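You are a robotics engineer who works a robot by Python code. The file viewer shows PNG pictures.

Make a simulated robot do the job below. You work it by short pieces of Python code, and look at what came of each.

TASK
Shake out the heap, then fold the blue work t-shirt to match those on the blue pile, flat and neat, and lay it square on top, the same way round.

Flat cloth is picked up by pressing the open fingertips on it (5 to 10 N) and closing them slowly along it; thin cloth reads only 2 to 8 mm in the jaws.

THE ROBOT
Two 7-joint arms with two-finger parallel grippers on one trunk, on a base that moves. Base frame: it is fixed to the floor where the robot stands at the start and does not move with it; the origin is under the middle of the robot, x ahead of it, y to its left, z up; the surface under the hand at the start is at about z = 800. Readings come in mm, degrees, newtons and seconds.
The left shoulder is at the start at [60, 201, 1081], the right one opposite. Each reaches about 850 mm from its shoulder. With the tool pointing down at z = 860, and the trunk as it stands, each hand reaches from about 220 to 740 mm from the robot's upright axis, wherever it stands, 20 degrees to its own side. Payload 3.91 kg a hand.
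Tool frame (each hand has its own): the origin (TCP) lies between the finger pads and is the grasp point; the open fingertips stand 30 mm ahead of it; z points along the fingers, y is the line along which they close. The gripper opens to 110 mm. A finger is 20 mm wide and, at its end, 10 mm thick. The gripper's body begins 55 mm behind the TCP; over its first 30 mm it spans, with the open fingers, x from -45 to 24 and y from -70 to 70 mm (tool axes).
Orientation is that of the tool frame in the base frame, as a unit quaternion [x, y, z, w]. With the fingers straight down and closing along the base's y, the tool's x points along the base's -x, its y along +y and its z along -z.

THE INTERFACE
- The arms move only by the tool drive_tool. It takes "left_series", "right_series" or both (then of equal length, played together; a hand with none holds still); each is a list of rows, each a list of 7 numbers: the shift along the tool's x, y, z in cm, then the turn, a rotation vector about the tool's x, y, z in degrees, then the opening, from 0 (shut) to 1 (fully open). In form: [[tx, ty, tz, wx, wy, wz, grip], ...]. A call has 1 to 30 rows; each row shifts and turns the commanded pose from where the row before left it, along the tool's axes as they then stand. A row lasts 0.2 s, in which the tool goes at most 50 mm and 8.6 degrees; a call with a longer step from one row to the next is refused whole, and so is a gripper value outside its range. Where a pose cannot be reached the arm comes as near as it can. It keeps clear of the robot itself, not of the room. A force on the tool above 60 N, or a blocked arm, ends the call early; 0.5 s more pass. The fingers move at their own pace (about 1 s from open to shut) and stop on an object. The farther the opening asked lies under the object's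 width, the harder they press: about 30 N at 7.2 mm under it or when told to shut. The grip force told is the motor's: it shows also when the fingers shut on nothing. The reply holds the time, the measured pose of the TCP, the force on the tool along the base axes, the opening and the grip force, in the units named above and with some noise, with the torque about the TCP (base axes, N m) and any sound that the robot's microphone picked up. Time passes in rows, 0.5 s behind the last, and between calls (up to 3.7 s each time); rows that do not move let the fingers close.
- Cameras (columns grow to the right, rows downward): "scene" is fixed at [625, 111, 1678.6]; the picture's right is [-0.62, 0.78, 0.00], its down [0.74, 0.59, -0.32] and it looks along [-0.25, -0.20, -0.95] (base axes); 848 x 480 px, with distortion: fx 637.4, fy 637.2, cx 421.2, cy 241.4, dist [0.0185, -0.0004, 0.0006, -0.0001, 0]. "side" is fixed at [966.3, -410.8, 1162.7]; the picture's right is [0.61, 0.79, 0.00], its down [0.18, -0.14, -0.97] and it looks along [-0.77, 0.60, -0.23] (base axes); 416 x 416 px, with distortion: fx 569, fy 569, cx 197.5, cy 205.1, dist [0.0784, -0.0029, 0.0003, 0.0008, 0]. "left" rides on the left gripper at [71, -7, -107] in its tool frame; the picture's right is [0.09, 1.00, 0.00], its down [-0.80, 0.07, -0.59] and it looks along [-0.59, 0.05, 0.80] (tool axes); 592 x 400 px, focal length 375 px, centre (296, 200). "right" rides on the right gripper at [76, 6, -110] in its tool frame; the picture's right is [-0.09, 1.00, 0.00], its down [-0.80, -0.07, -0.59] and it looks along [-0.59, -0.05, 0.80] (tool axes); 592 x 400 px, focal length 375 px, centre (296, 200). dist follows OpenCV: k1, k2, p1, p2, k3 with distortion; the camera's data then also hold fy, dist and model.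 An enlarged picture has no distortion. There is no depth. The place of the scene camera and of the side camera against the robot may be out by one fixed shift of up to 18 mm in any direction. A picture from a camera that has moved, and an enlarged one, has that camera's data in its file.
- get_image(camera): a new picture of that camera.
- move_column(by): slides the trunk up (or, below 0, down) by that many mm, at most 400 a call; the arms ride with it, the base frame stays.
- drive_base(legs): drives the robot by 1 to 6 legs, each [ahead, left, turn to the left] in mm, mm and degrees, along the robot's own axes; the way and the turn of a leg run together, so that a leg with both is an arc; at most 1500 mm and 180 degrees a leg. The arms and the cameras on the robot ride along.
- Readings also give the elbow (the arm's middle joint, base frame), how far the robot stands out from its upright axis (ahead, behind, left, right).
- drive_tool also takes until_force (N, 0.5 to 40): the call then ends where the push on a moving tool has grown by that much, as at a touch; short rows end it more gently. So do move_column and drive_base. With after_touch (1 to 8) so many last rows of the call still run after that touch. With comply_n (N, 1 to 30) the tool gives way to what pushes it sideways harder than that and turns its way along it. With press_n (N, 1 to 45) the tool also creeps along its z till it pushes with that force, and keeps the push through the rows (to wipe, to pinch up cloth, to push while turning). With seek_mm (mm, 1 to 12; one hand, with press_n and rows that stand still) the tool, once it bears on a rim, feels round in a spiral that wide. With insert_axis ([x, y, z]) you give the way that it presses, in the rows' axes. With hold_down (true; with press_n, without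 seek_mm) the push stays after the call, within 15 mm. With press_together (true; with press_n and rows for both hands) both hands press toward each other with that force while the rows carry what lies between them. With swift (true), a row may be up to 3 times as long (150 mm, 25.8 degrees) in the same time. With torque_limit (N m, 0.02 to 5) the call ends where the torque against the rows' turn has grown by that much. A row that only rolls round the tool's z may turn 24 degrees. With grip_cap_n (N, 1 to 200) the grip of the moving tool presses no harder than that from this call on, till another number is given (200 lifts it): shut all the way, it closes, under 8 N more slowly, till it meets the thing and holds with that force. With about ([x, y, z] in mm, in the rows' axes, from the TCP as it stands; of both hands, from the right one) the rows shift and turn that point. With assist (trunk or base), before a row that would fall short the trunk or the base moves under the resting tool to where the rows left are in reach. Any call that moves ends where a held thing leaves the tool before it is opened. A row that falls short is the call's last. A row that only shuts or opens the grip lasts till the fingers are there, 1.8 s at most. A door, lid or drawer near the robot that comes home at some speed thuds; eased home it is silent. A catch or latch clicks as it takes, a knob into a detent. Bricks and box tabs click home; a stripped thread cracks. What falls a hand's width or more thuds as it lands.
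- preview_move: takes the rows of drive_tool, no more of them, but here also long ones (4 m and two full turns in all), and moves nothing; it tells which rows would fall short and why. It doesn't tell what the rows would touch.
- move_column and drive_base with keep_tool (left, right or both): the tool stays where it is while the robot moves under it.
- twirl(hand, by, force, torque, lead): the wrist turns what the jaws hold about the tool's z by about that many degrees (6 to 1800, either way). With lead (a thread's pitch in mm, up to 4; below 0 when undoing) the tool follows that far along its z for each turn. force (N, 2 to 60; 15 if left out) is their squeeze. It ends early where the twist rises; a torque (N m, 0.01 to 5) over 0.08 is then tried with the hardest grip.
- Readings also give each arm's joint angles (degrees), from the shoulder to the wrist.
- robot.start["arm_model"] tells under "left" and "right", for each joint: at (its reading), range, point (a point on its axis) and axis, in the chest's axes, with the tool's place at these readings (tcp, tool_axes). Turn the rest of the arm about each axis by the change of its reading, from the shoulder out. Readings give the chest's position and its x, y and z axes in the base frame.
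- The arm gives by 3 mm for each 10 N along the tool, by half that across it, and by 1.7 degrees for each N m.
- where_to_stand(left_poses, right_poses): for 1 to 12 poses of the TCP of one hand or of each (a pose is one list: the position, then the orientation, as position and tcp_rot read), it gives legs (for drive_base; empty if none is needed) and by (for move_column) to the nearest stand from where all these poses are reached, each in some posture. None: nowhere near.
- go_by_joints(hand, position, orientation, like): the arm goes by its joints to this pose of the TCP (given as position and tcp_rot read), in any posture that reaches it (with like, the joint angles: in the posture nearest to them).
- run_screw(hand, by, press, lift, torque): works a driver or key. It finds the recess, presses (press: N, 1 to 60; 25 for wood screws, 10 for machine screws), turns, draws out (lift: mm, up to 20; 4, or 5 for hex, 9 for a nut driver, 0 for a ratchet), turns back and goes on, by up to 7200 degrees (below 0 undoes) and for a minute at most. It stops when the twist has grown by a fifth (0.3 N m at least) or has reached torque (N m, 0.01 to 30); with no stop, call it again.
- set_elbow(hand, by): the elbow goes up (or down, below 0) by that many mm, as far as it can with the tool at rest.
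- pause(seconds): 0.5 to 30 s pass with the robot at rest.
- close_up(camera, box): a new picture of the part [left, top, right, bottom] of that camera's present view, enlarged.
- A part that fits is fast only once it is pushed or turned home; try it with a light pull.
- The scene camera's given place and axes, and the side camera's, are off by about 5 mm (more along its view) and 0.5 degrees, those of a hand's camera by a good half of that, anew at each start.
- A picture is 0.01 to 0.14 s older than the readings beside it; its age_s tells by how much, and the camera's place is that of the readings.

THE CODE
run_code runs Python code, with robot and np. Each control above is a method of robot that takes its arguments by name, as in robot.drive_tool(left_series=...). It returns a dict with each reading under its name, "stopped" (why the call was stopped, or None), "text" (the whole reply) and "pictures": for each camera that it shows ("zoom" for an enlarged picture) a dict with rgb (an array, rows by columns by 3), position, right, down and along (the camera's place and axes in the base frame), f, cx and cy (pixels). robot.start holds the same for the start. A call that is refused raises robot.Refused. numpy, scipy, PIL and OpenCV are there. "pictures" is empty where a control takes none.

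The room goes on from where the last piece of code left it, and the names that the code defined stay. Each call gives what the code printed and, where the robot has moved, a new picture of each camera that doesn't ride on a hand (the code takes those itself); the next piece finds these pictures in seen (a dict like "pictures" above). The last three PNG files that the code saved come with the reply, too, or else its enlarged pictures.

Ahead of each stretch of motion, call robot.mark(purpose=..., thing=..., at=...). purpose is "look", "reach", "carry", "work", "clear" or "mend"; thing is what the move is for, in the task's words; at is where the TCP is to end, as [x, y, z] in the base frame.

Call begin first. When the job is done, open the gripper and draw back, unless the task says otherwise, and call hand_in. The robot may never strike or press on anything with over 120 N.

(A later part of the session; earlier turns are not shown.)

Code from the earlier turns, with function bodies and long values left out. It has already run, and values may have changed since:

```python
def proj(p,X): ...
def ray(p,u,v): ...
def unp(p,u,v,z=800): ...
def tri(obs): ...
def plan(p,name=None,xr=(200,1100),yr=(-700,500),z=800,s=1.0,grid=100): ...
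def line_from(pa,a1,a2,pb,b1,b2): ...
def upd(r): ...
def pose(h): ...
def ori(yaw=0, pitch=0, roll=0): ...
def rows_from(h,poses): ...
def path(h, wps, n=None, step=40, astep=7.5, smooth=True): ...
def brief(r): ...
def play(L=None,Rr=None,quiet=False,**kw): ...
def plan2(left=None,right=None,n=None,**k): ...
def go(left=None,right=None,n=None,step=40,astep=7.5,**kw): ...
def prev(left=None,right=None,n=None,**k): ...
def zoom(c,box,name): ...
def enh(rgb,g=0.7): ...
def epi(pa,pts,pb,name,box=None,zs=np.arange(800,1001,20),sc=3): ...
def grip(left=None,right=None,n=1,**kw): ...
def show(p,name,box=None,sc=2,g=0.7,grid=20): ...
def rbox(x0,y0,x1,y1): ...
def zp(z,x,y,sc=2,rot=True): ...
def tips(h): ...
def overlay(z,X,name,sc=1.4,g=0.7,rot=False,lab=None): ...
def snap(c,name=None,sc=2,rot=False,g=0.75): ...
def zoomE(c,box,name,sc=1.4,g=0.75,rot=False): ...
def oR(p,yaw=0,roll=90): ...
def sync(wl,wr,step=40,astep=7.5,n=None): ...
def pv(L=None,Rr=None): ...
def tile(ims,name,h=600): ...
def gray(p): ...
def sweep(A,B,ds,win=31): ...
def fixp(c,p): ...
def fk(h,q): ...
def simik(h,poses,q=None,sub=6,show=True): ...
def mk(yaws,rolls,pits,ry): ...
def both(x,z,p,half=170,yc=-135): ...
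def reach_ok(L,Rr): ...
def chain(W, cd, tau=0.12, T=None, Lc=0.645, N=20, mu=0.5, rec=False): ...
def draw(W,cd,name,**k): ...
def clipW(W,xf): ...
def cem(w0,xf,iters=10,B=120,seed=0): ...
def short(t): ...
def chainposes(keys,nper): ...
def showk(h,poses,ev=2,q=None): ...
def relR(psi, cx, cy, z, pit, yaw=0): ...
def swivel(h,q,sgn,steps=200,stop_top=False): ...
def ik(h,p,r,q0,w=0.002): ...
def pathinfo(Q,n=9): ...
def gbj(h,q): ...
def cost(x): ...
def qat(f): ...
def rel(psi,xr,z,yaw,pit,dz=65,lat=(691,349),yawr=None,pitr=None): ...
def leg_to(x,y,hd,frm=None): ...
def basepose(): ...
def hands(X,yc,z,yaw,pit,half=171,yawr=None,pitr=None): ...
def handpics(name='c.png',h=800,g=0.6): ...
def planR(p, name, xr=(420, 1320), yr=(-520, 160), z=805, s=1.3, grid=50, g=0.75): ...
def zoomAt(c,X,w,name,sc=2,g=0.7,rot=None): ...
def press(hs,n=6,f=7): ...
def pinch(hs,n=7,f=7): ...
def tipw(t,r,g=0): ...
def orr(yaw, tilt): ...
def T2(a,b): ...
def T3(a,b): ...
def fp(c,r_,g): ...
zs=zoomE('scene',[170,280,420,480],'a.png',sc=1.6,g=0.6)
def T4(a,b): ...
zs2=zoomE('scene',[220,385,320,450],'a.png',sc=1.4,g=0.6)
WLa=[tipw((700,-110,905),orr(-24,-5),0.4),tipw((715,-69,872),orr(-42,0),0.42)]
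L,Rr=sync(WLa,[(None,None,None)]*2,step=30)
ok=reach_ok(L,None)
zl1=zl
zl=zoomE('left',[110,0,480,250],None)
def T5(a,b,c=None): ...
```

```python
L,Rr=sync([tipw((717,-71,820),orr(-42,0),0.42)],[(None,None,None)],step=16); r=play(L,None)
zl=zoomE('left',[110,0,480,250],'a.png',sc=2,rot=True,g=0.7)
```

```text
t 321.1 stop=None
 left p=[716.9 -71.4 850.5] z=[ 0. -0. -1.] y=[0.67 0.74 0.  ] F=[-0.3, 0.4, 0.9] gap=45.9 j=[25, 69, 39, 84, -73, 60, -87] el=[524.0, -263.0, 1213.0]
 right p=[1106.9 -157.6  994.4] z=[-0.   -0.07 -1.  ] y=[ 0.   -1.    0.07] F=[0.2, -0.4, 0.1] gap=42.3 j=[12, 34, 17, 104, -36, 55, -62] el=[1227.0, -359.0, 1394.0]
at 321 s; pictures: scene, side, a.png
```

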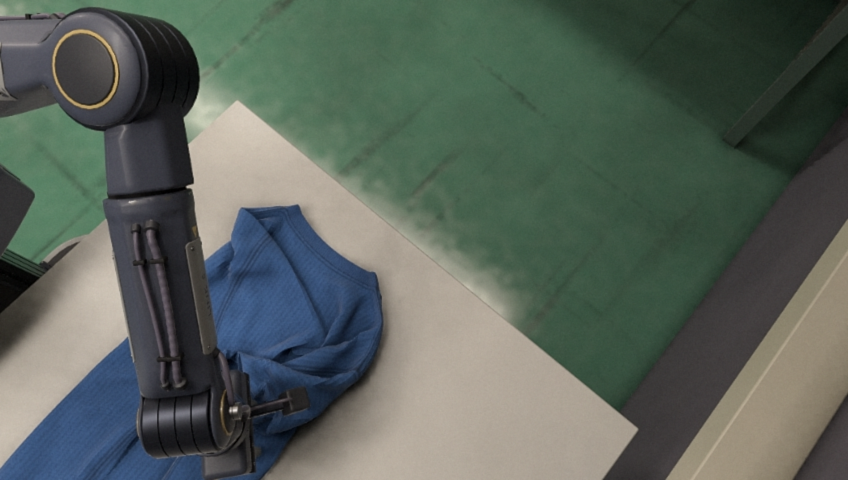

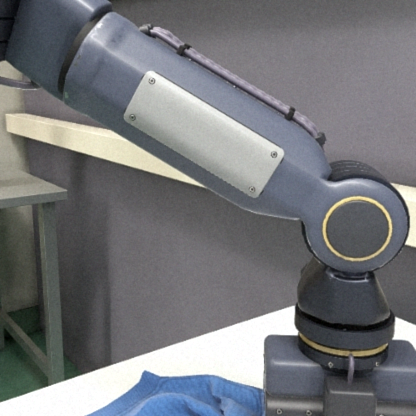

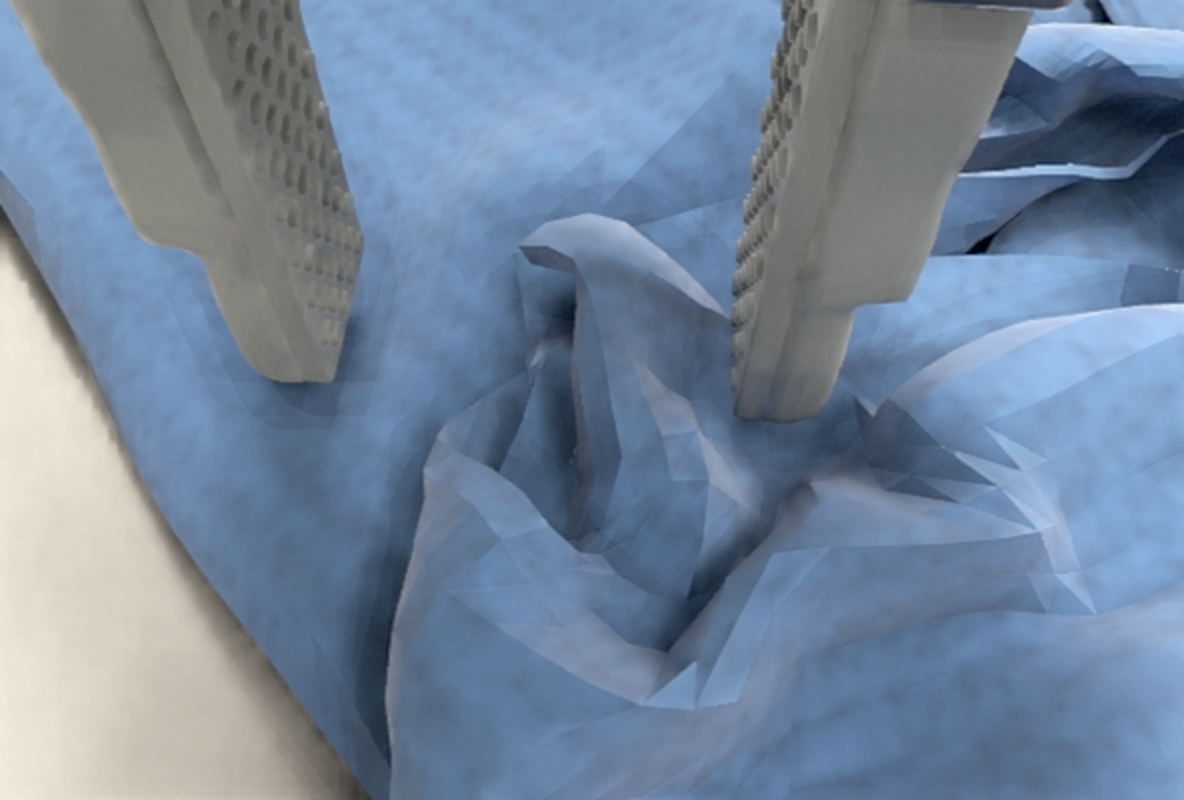

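```python
grip(left=0,n=2)
zl=zoomE('left',[110,0,480,250],'a.png',sc=2,rot=True,g=0.7)
```

```text
t 323.2 stop=None
 left p=[717.3 -71.6 849.8] z=[-0.  0. -1.] y=[0.67 0.74 0.  ] F=[-0.2, 0.3, 0.6] gap=3.1 j=[25, 69, 39, 85, -73, 60, -86] el=[525.0, -263.0, 1214.0]
 right p=[1106.9 -157.8  994.4] z=[-0.   -0.07 -1.  ] y=[ 0.   -1.    0.07] F=[0.2, -0.7, -0.1] gap=42.3 j=[12, 34, 17, 104, -36, 55, -62] el=[1227.0, -359.0, 1394.0]
at 323 s; pictures: scene, side, a.png
```

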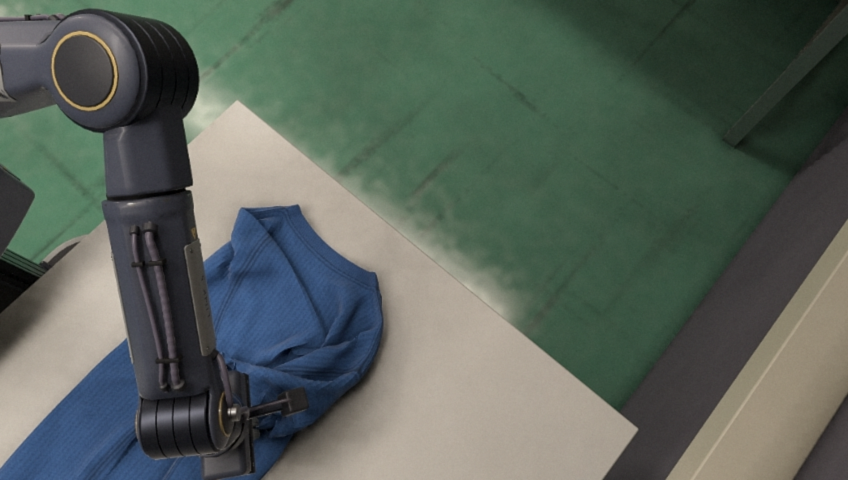

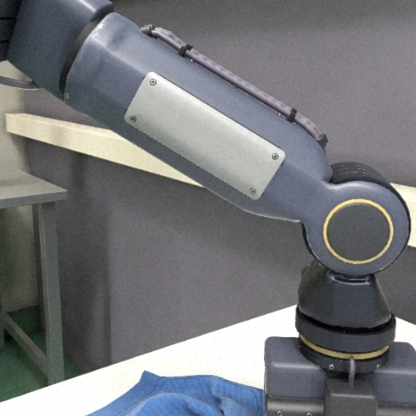

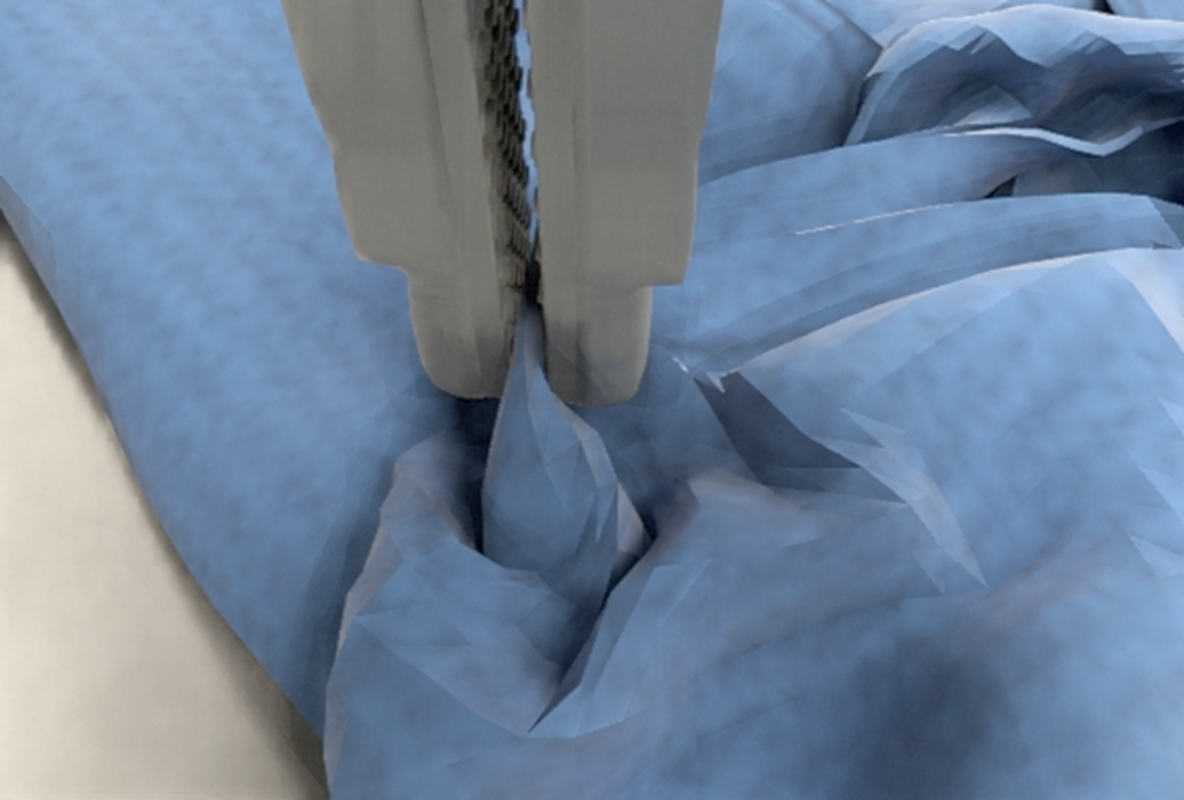

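```python
robot.mark(purpose='work',thing='blue work t-shirt',at=[595,-230,850])
WLa=[tipw((708,-76,870),orr(-42,0)),tipw((660,-72,945),orr(-45,-2)),tipw((592,-70,988),orr(-50,-5))]
L,Rr=sync(WLa,[(None,None,None)]*3,step=26); print(len(L)); ok=reach_ok(L,None); print(ok); assert ok[0]
r=play(L,None)
ps=snap('scene'); planR(ps,'a.png',xr=(400,970),yr=(-400,200),z=812,s=1.7,grid=25)
snap('left','b.png',sc=2,rot=True,g=0.8)
zd=zoomE('side',[100,280,416,416],'c.png',sc=2.4)
```

```text
9
(True, 'every row is in reach')
t 325.5 stop=None
 left p=[ 590.3  -73.3 1018.4] z=[ 0.    0.09 -1.  ] y=[0.76 0.64 0.06] F=[0.1, 0.3, -0.1] gap=3.1 j=[41, 46, 53, 87, -61, 70, -114] el=[461.0, -365.0, 1307.0]
 right p=[1106.6 -157.8  994.6] z=[-0.   -0.07 -1.  ] y=[ 0.   -1.    0.07] F=[0.3, -0.6, -0.1] gap=42.3 j=[12, 34, 17, 104, -36, 55, -62] el=[1227.0, -359.0, 1394.0]
at 326 s; pictures: scene, side, a.png, b.png, c.png
```

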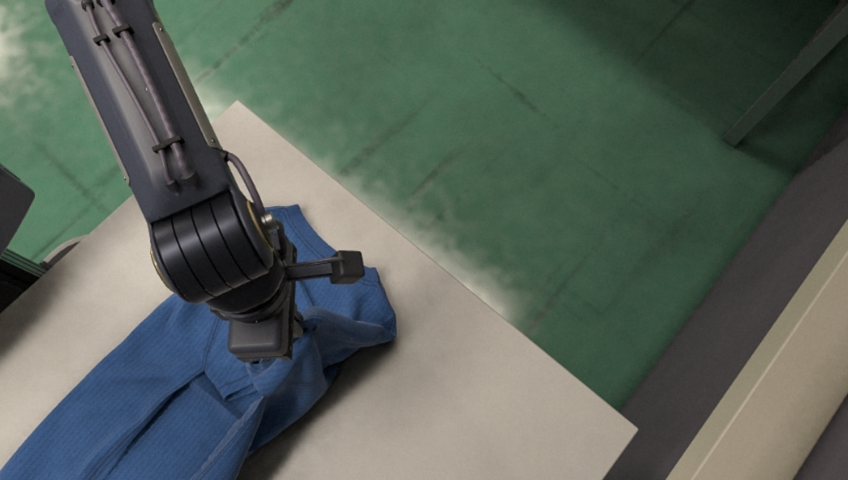

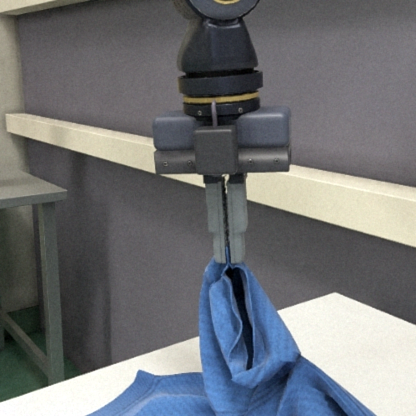

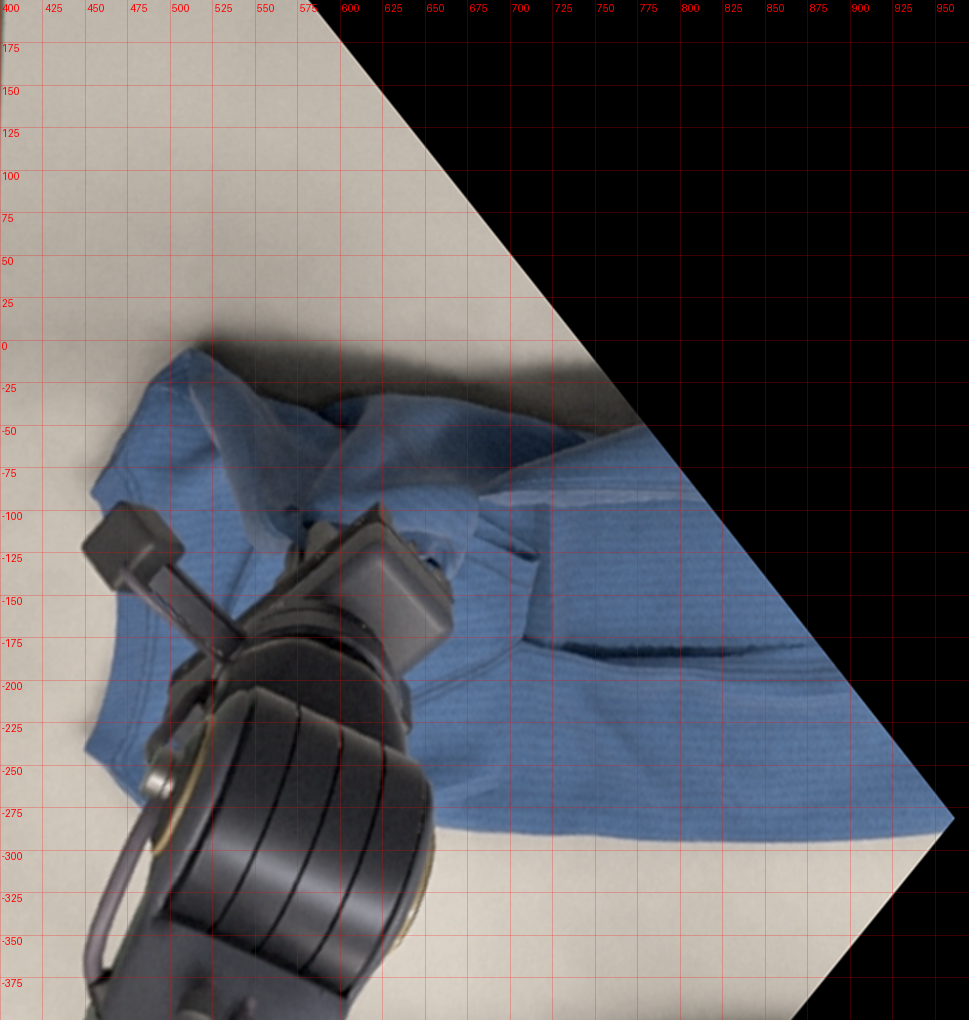

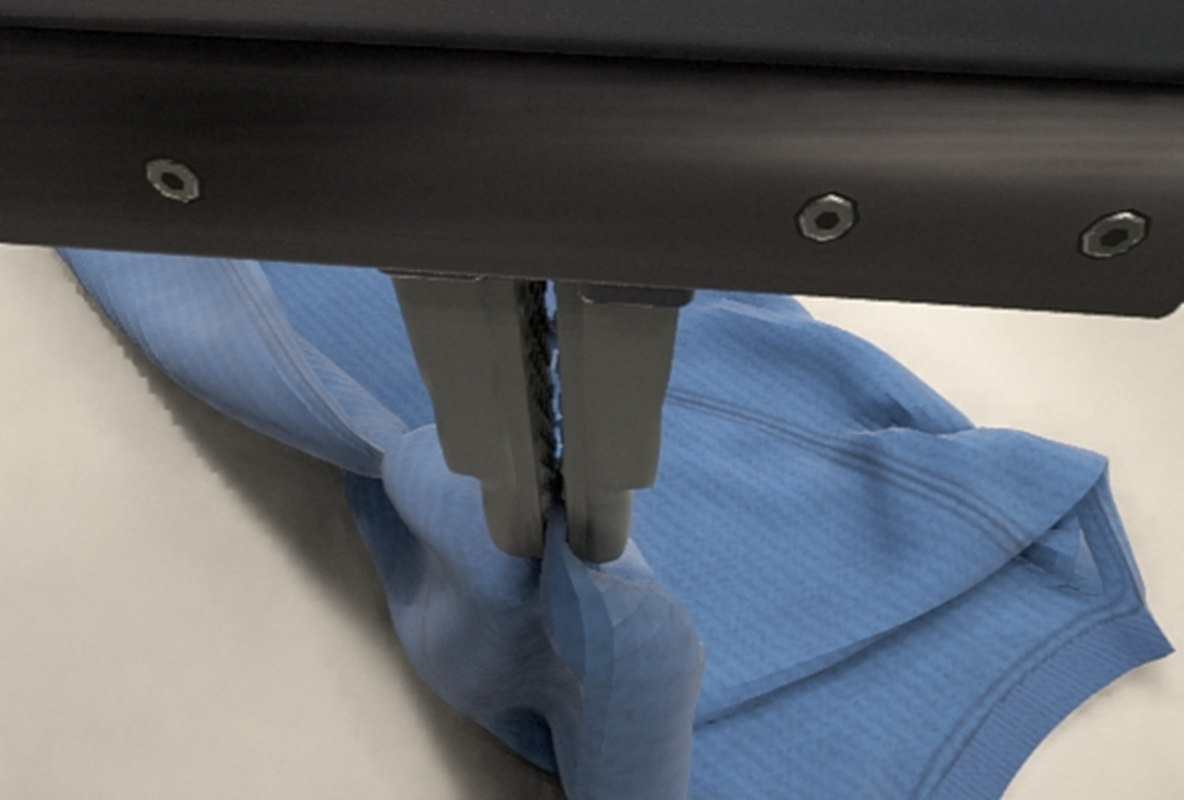

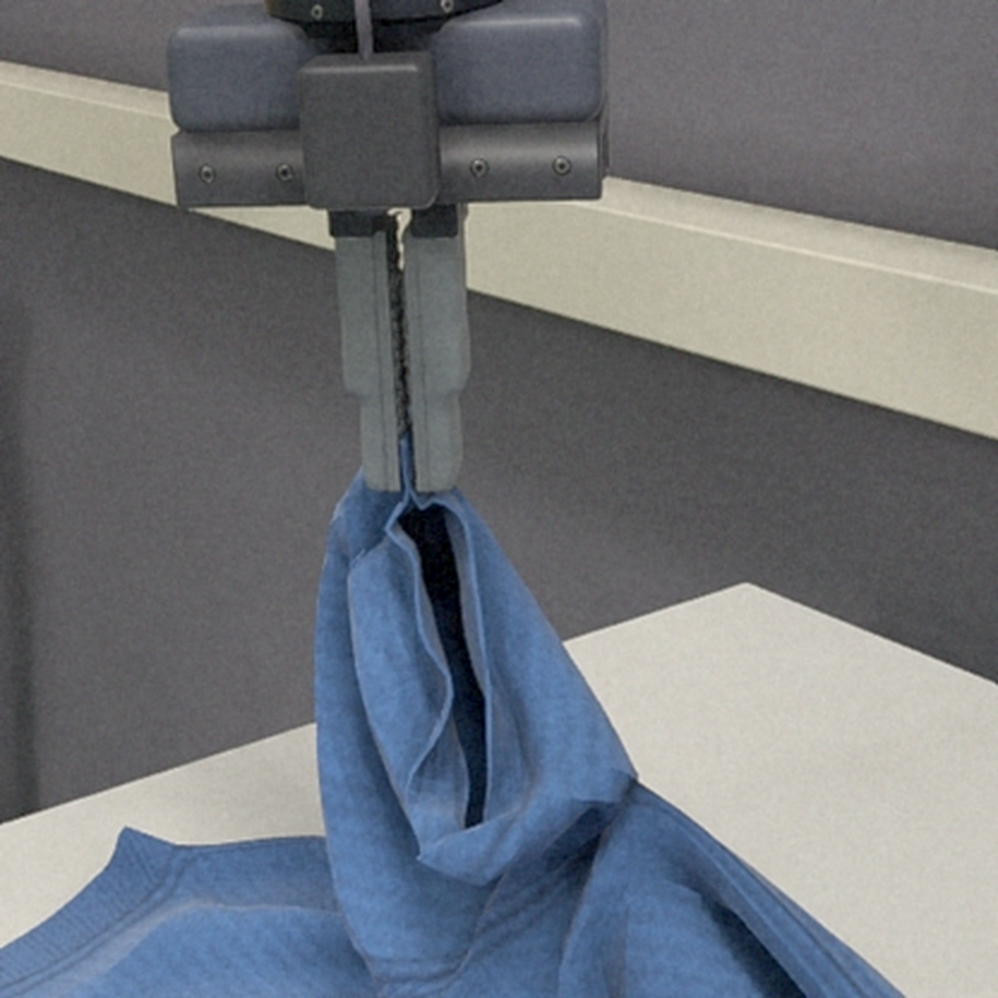

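```python
WLa=[tipw((600,-105,962),orr(-52,-6)),tipw((602,-160,920),orr(-55,-8)),tipw((600,-195,875),orr(-58,-10)),tipw((598,-210,846),orr(-60,-12))]
L,Rr=sync(WLa,[(None,None,None)]*4,step=24); print(len(L)); ok=reach_ok(L,None); print(ok); assert ok[0]
showk('left',L)
r=play(L,None)
ps=snap('scene'); planR(ps,'a.png',xr=(400,970),yr=(-400,200),z=814,s=1.7,grid=25)
snap('left','b.png',sc=2,rot=True,g=0.8)
```

```text
9
(True, 'every row is in reach')
[  45   45   53   97  -64   63 -110] el [-443  224 1311] tcp [-295  494  991]
[  49   43   52  107  -69   56 -106] el [-451  206 1315] tcp [-293  457  964]
[  52   43   49  115  -77   49 -102] el [-458  197 1313] tcp [-293  425  932]
[ 53  45  44 121 -90  42 -94] el [-466  197 1301] tcp [-295  398  895]
t 328.7 stop=None
 left p=[ 598.2 -216.   874.9] z=[-0.    0.21 -0.98] y=[0.86 0.49 0.1 ] F=[-0.1, 0.5, 0.6] gap=2.8 j=[54, 47, 40, 123, -99, 39, -89] el=[426.0, -404.0, 1293.0]
 right p=[1106.5 -157.8  994.5] z=[-0.   -0.07 -1.  ] y=[ 0.   -1.    0.07] F=[0.1, -0.7, 0.1] gap=42.3 j=[12, 34, 17, 104, -36, 55, -62] el=[1227.0, -358.0, 1394.0]
at 329 s; pictures: scene, side, a.png, b.png
```

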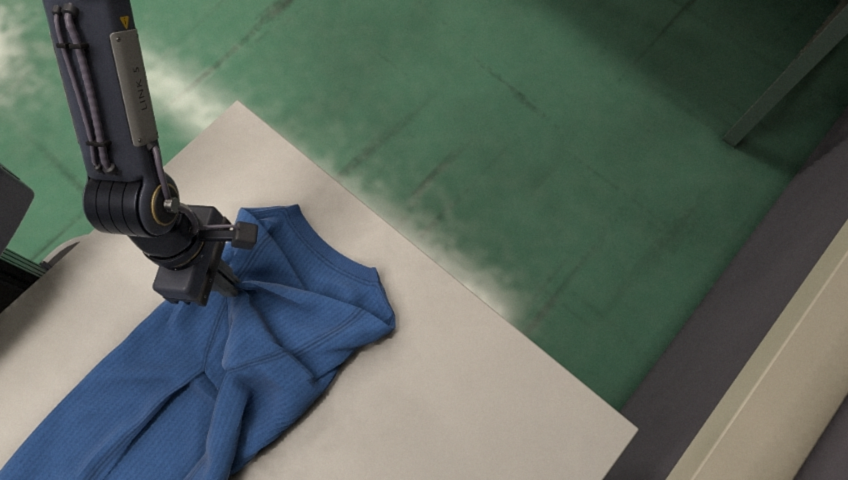

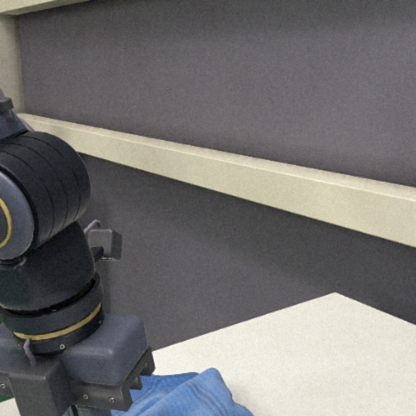

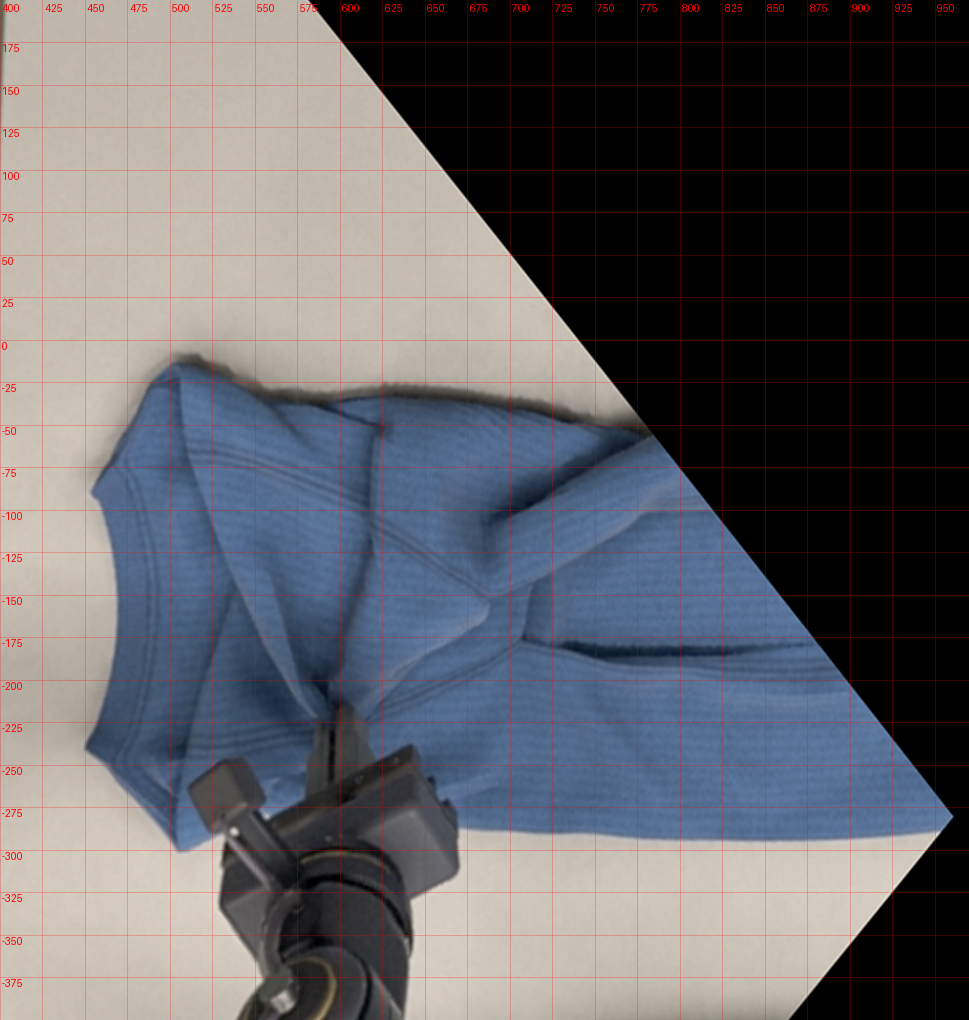

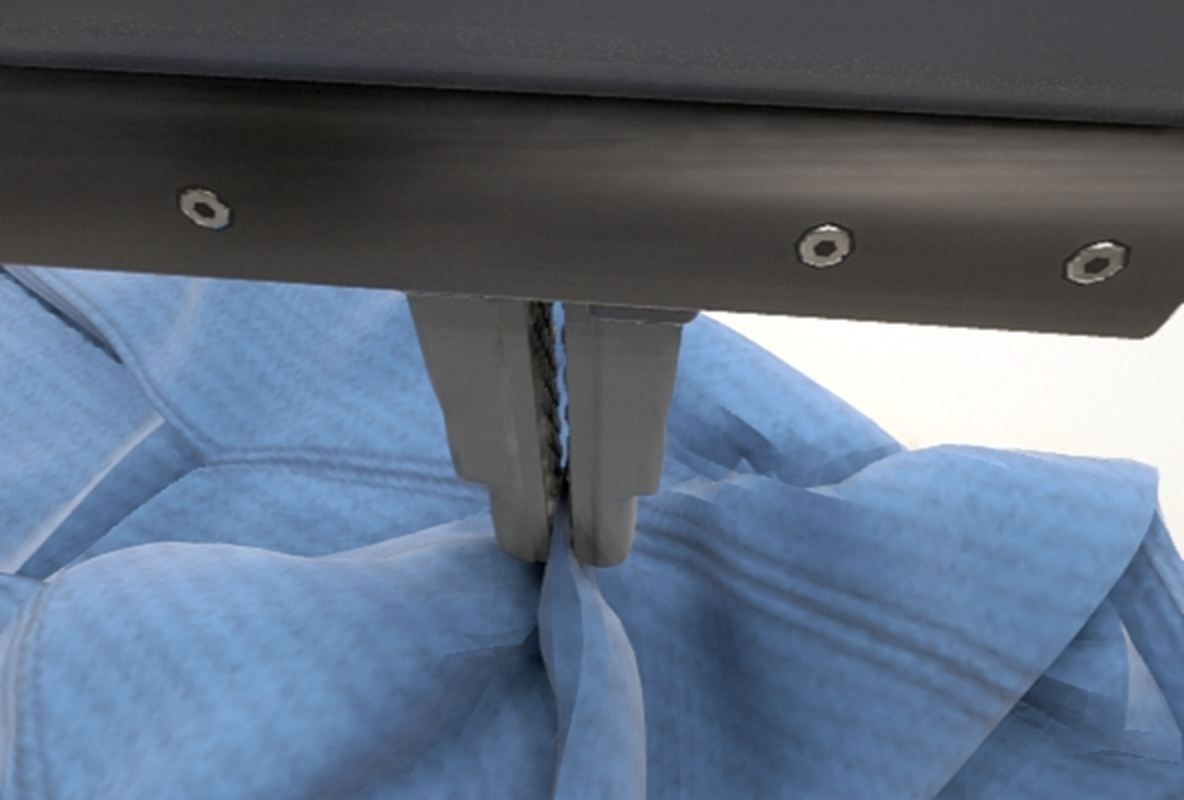

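```python
pr=snap('right')
planR(pr,'b.png',xr=(850,1200),yr=(-350,50),z=808,s=2.4,grid=25,g=0.7)
zs=zoomE('scene',[130,260,430,480],'a.png',sc=1.6,g=0.6)
zd=zoomE('side',[100,330,300,416],'c.png',sc=2.4)
```

```text
at 329 s; pictures: b.png, a.png, c.png
```

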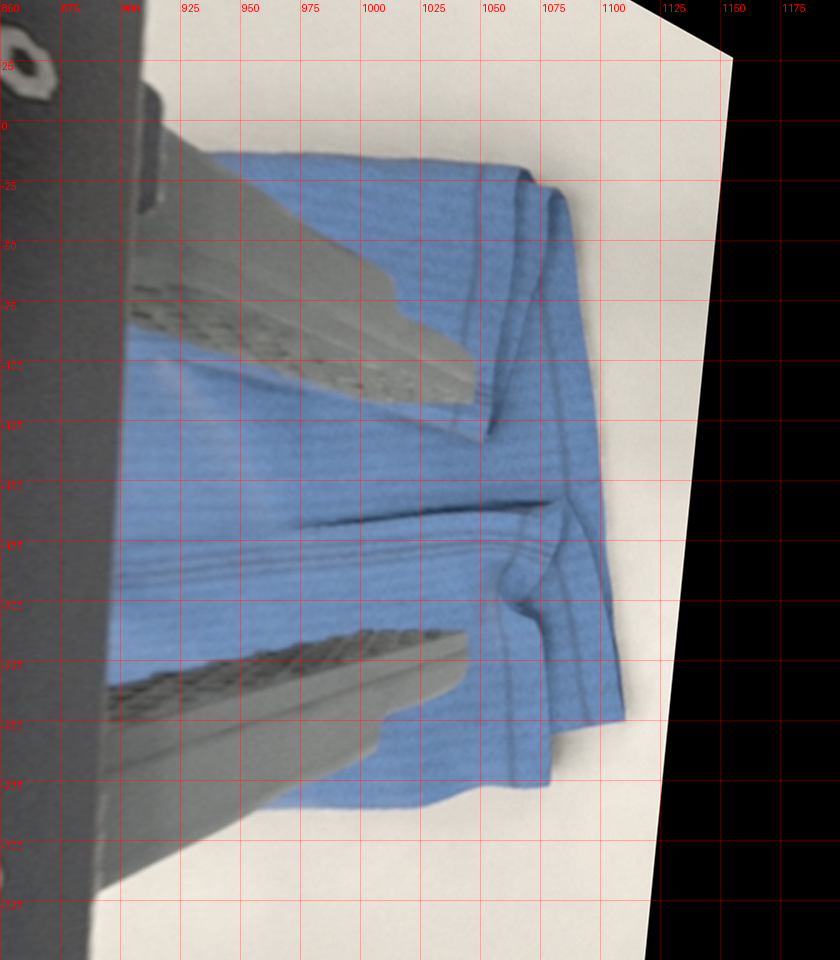

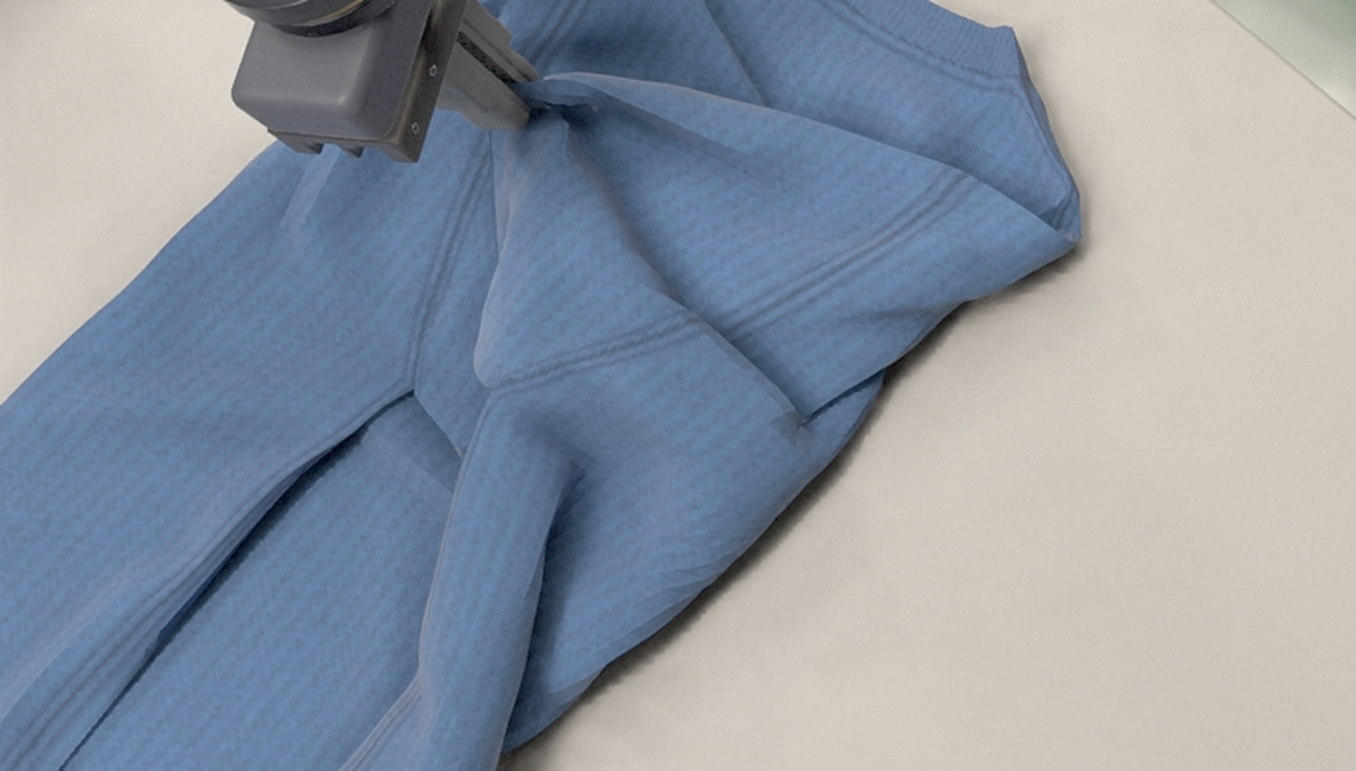

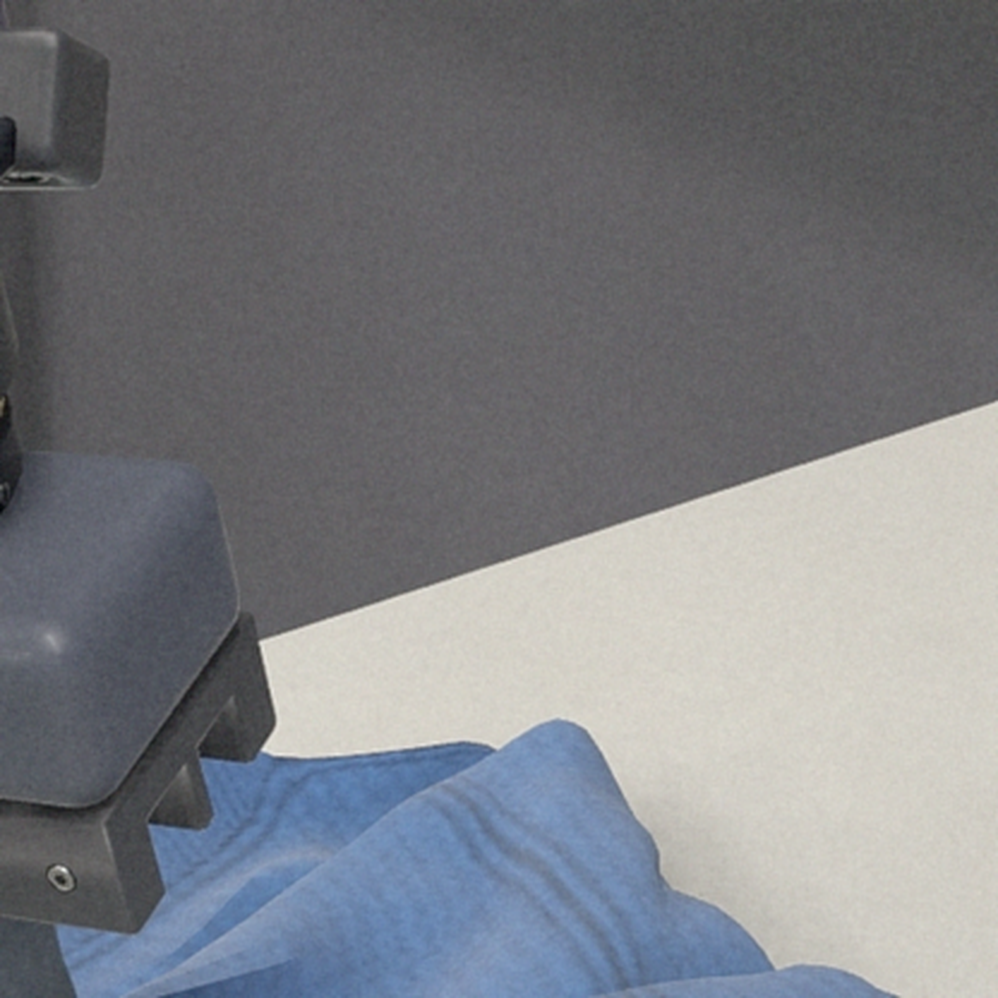

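```python
WLa=[tipw((612,-205,842),ori(-60,-6,14)),tipw((622,-200,828),ori(-60,-6,22))]
print(pose('left')[1].apply([0,0,1]), WLa[0][1].apply([0,0,1]),WLa[1][1].apply([0,0,1]))
WLa=[tipw((612,-205,842),ori(-60,-8,14)),tipw((622,-200,828),ori(-60,-6,22))]
L,Rr=sync(WLa,[(None,None,None)]*2,step=14,astep=6); print(len(L)); ok=reach_ok(L,None); print(ok); showk('left',L,ev=1);
```

```text
[-5.48618293e-04  2.06873146e-01 -9.78367620e-01] [ 0.15609856  0.21082262 -0.96498034] [ 0.27037739  0.27680153 -0.92210464]
3
(True, 'every row is in reach')
[ 57  48  41 122 -97  34 -92] el [-478  191 1285] tcp [-290  389  872]
[ 60  50  42 121 -94  29 -97] el [-487  183 1273] tcp [-285  392  866]
[  63   52   42  120  -91   25 -104] el [-498  175 1256] tcp [-281  394  856]
at 329 s; pictures: scene, side
```

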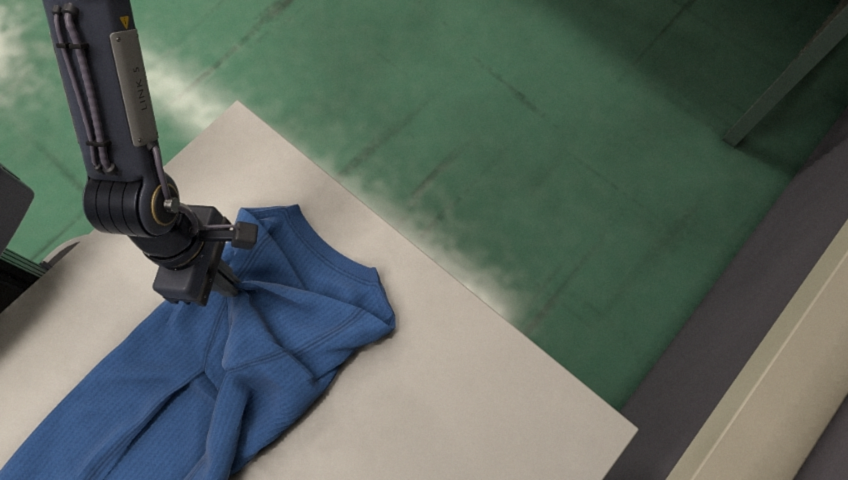

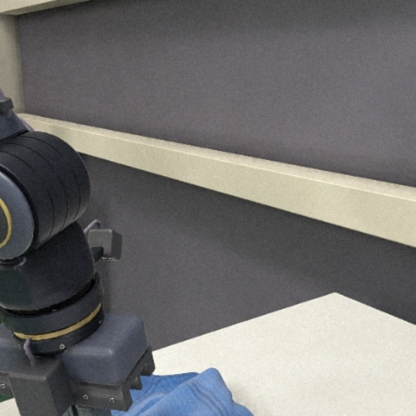

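```python
r=play(L,None,quiet=True)
robot.mark(purpose='clear',thing='blue work t-shirt',at=[590,-200,920])
grip(left=0.2)
robot.mark(purpose='reach',thing='blue work t-shirt',at=[505,-30,835])
WLa=[tipw((612,-210,862),ori(-58,-6,18),0.25),tipw((565,-160,920),ori(-35,0,6),0.4),tipw((500,-70,935),ori(-10,0,0),0.55)]
WRa=[tipw((1100,-130,955),orr(180,3),0.38),tipw((1080,-70,925),orr(180,0),0.4),tipw((1058,-22,885),orr(180,0),0.42)]
L,Rr=sync(WLa,WRa,step=36); print(len(L)); ok=reach_ok(L,Rr); print(ok); assert ok[0]; showk('left',L)
r=play(L,Rr)
ps=snap('scene'); planR(ps,'a.png',xr=(400,970),yr=(-400,200),z=814,s=1.7,grid=25)
pl=snap('left','b.png',sc=2,rot=True,g=0.8); pr=snap('right','c.png',sc=2,rot=True,g=0.7)
```

```text
t 331.3 stop=None
 left p=[ 614.4 -208.   855.7] z=[ 0.28  0.27 -0.92] y=[0.8  0.46 0.38] F=[-0.2, 0.3, 0.7] gap=22.1 j=[64, 53, 43, 120, -90, 25, -105] el=[395.0, -431.0, 1254.0]
 right p=[1106.5 -157.8  994.5] z=[-0.   -0.07 -1.  ] y=[ 0.   -1.    0.07] F=[0.1, -0.7, 0.0] gap=42.3 j=[12, 34, 17, 104, -36, 55, -62] el=[1227.0, -358.0, 1395.0]
8
(True, 'every row is in reach')
[  62   44   48  119  -77   35 -103] el [-480  166 1302] tcp [-301  400  907]
[  56   42   49  109  -65   49 -100] el [-467  180 1315] tcp [-325  432  941]
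[ 50  45  47  94 -60  59 -95] el [-459  208 1304] tcp [-358  480  956]
[ 43  51  43  75 -57  69 -90] el [-447  246 1281] tcp [-395  533  965]
t 333.5 stop=None
 left p=[499.6 -71.4 966.1] z=[ 0.  0. -1.] y=[0.17 0.99 0.  ] F=[0.0, 0.2, 0.3] gap=60.8 j=[43, 50, 42, 76, -56, 69, -90] el=[450.0, -361.0, 1286.0]
 right p=[1057.8  -22.1  914.4] z=[-0.  0. -1.] y=[ 0. -1. -0.] F=[0.3, -0.7, 0.0] gap=46.2 j=[5, 59, 14, 74, -40, 56, -62] el=[1178.0, -254.0, 1296.0]
at 334 s; pictures: scene, side, a.png, b.png, c.png
```

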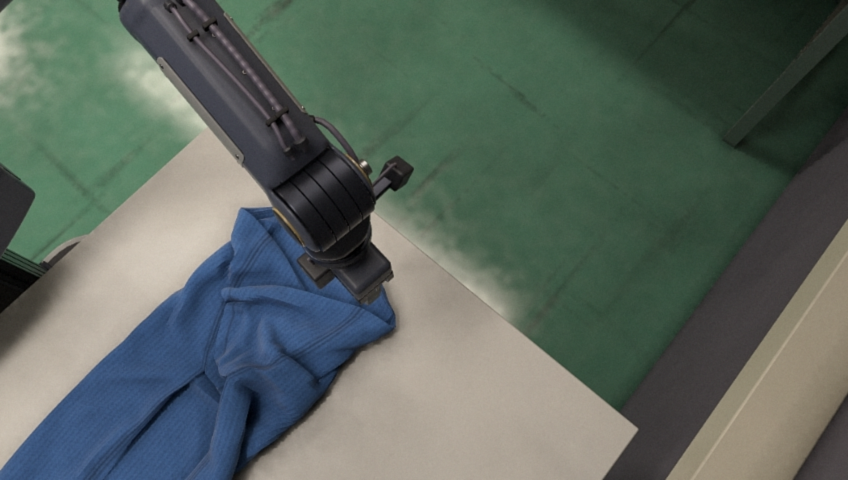

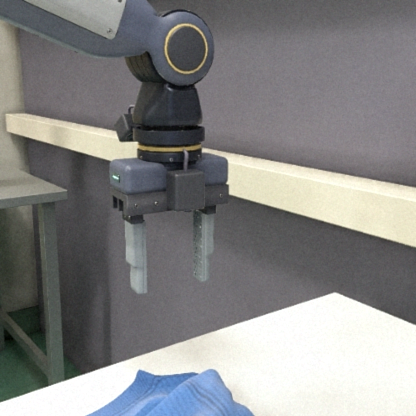

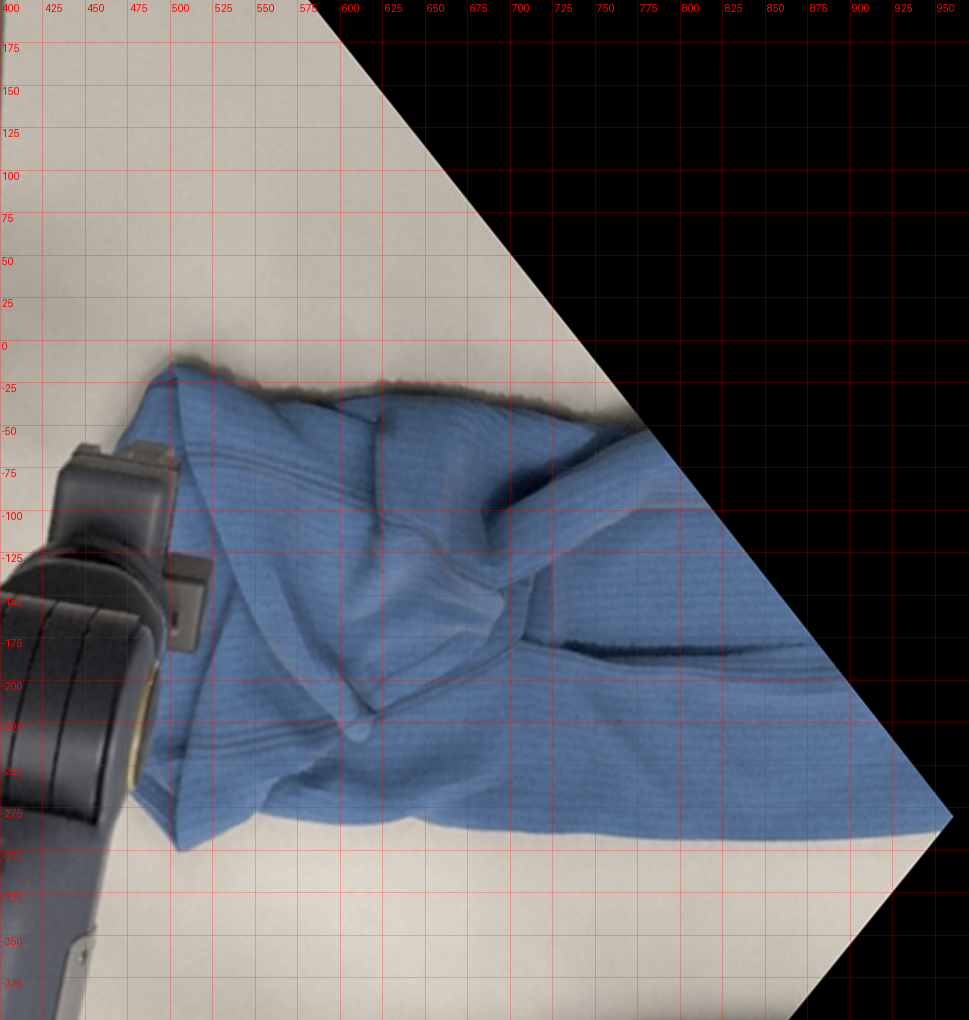

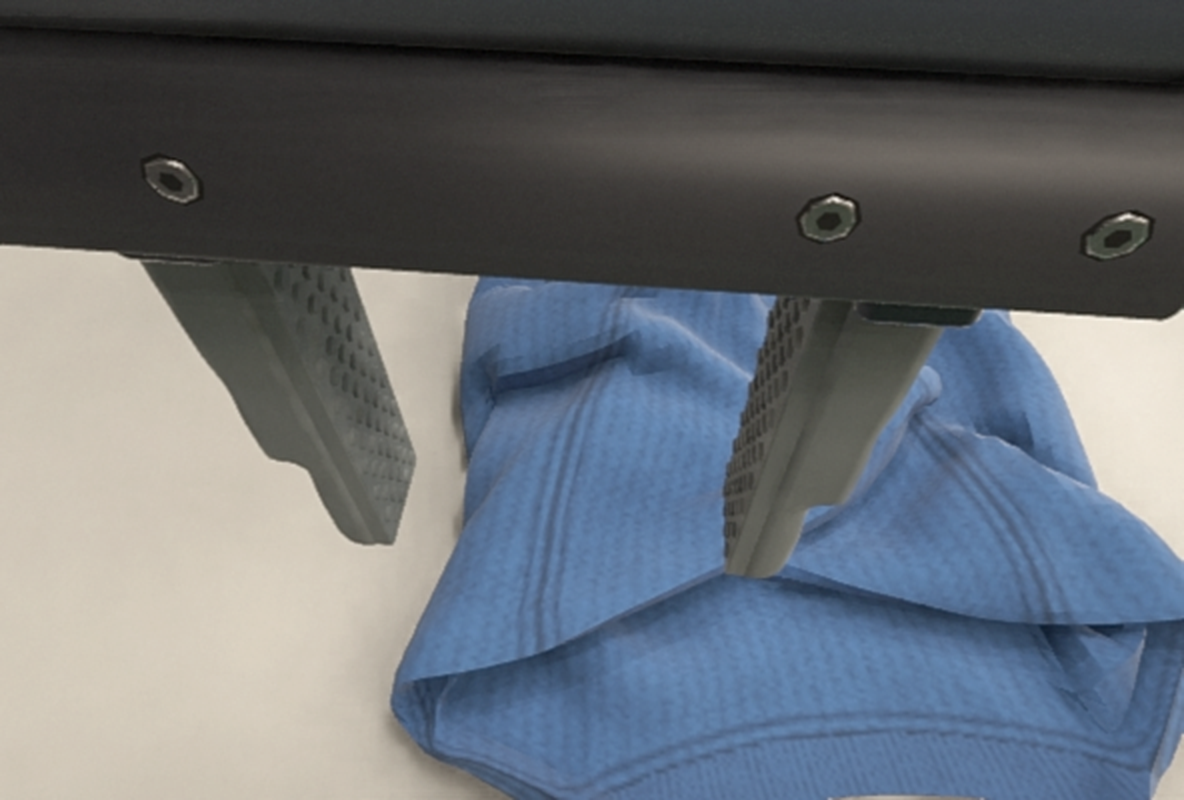

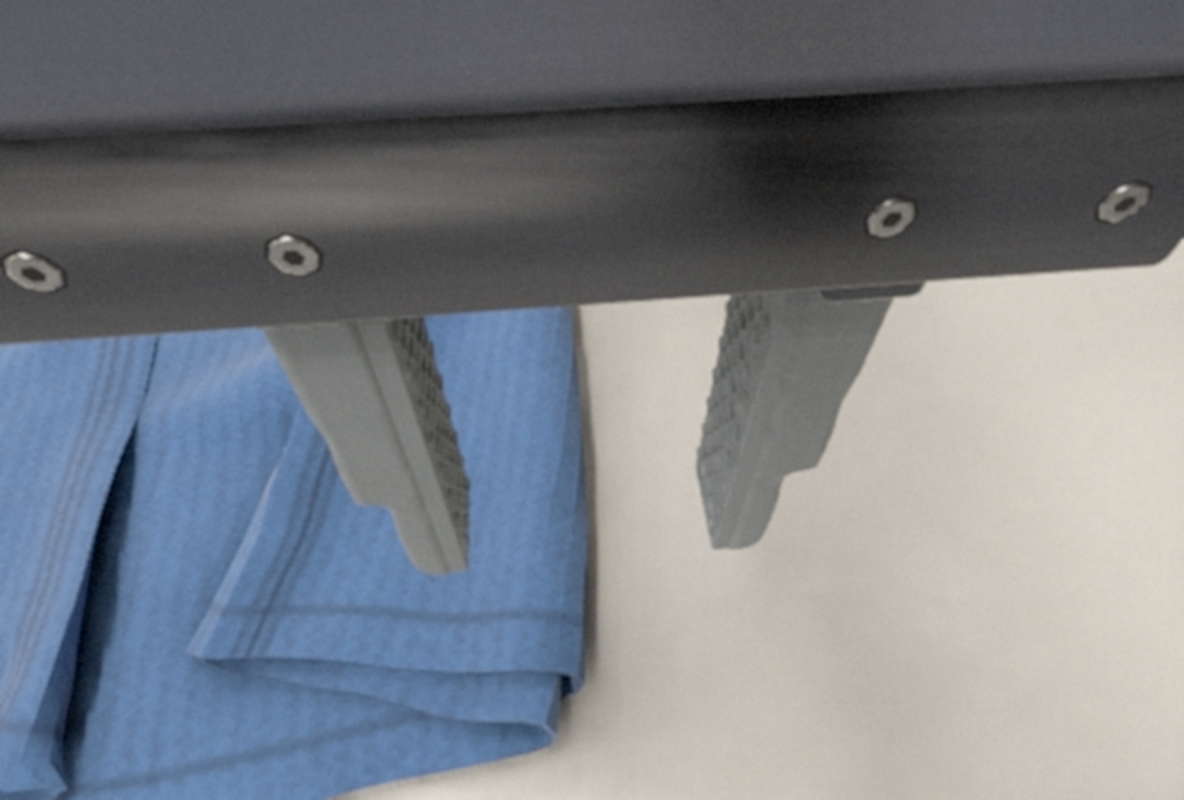

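```python
plA=pl
for z in (804,812,825,840):
    print(z,[np.round(unp(*zp(pl,*v),z=z)[:2]).astype(int).tolist() for v in [(392,700),(425,752),(510,795),(415,682),(540,652),(590,790)]], [np.round(unp(*zp(pr,*v),z=z)[:2]).astype(int).tolist() for v in [(582,688),(552,742),(585,560),(575,310),(192,655)]])
zs=zoomE('scene',[330,270,430,350],'a.png',sc=1.4,g=0.6)
zd=zoomE('side',[120,350,260,416],'c.png',sc=2.4)
```

```text
804 [[504, -6], [487, -18], [472, -46], [510, -14], [517, -57], [472, -71]] [[1071, -25], [1084, -34], [1032, -20], [925, -15], [1052, -137]]
812 [[502, -8], [485, -20], [471, -46], [507, -15], [514, -57], [470, -71]] [[1073, -25], [1086, -34], [1036, -21], [933, -16], [1054, -133]]
825 [[499, -11], [483, -22], [469, -47], [503, -18], [510, -58], [468, -71]] [[1077, -25], [1089, -33], [1042, -21], [945, -17], [1059, -126]]
840 [[494, -15], [479, -25], [467, -49], [499, -21], [505, -58], [466, -70]] [[1081, -25], [1092, -33], [1048, -22], [959, -17], [1065, -119]]
at 334 s; pictures: a.png, c.png
```

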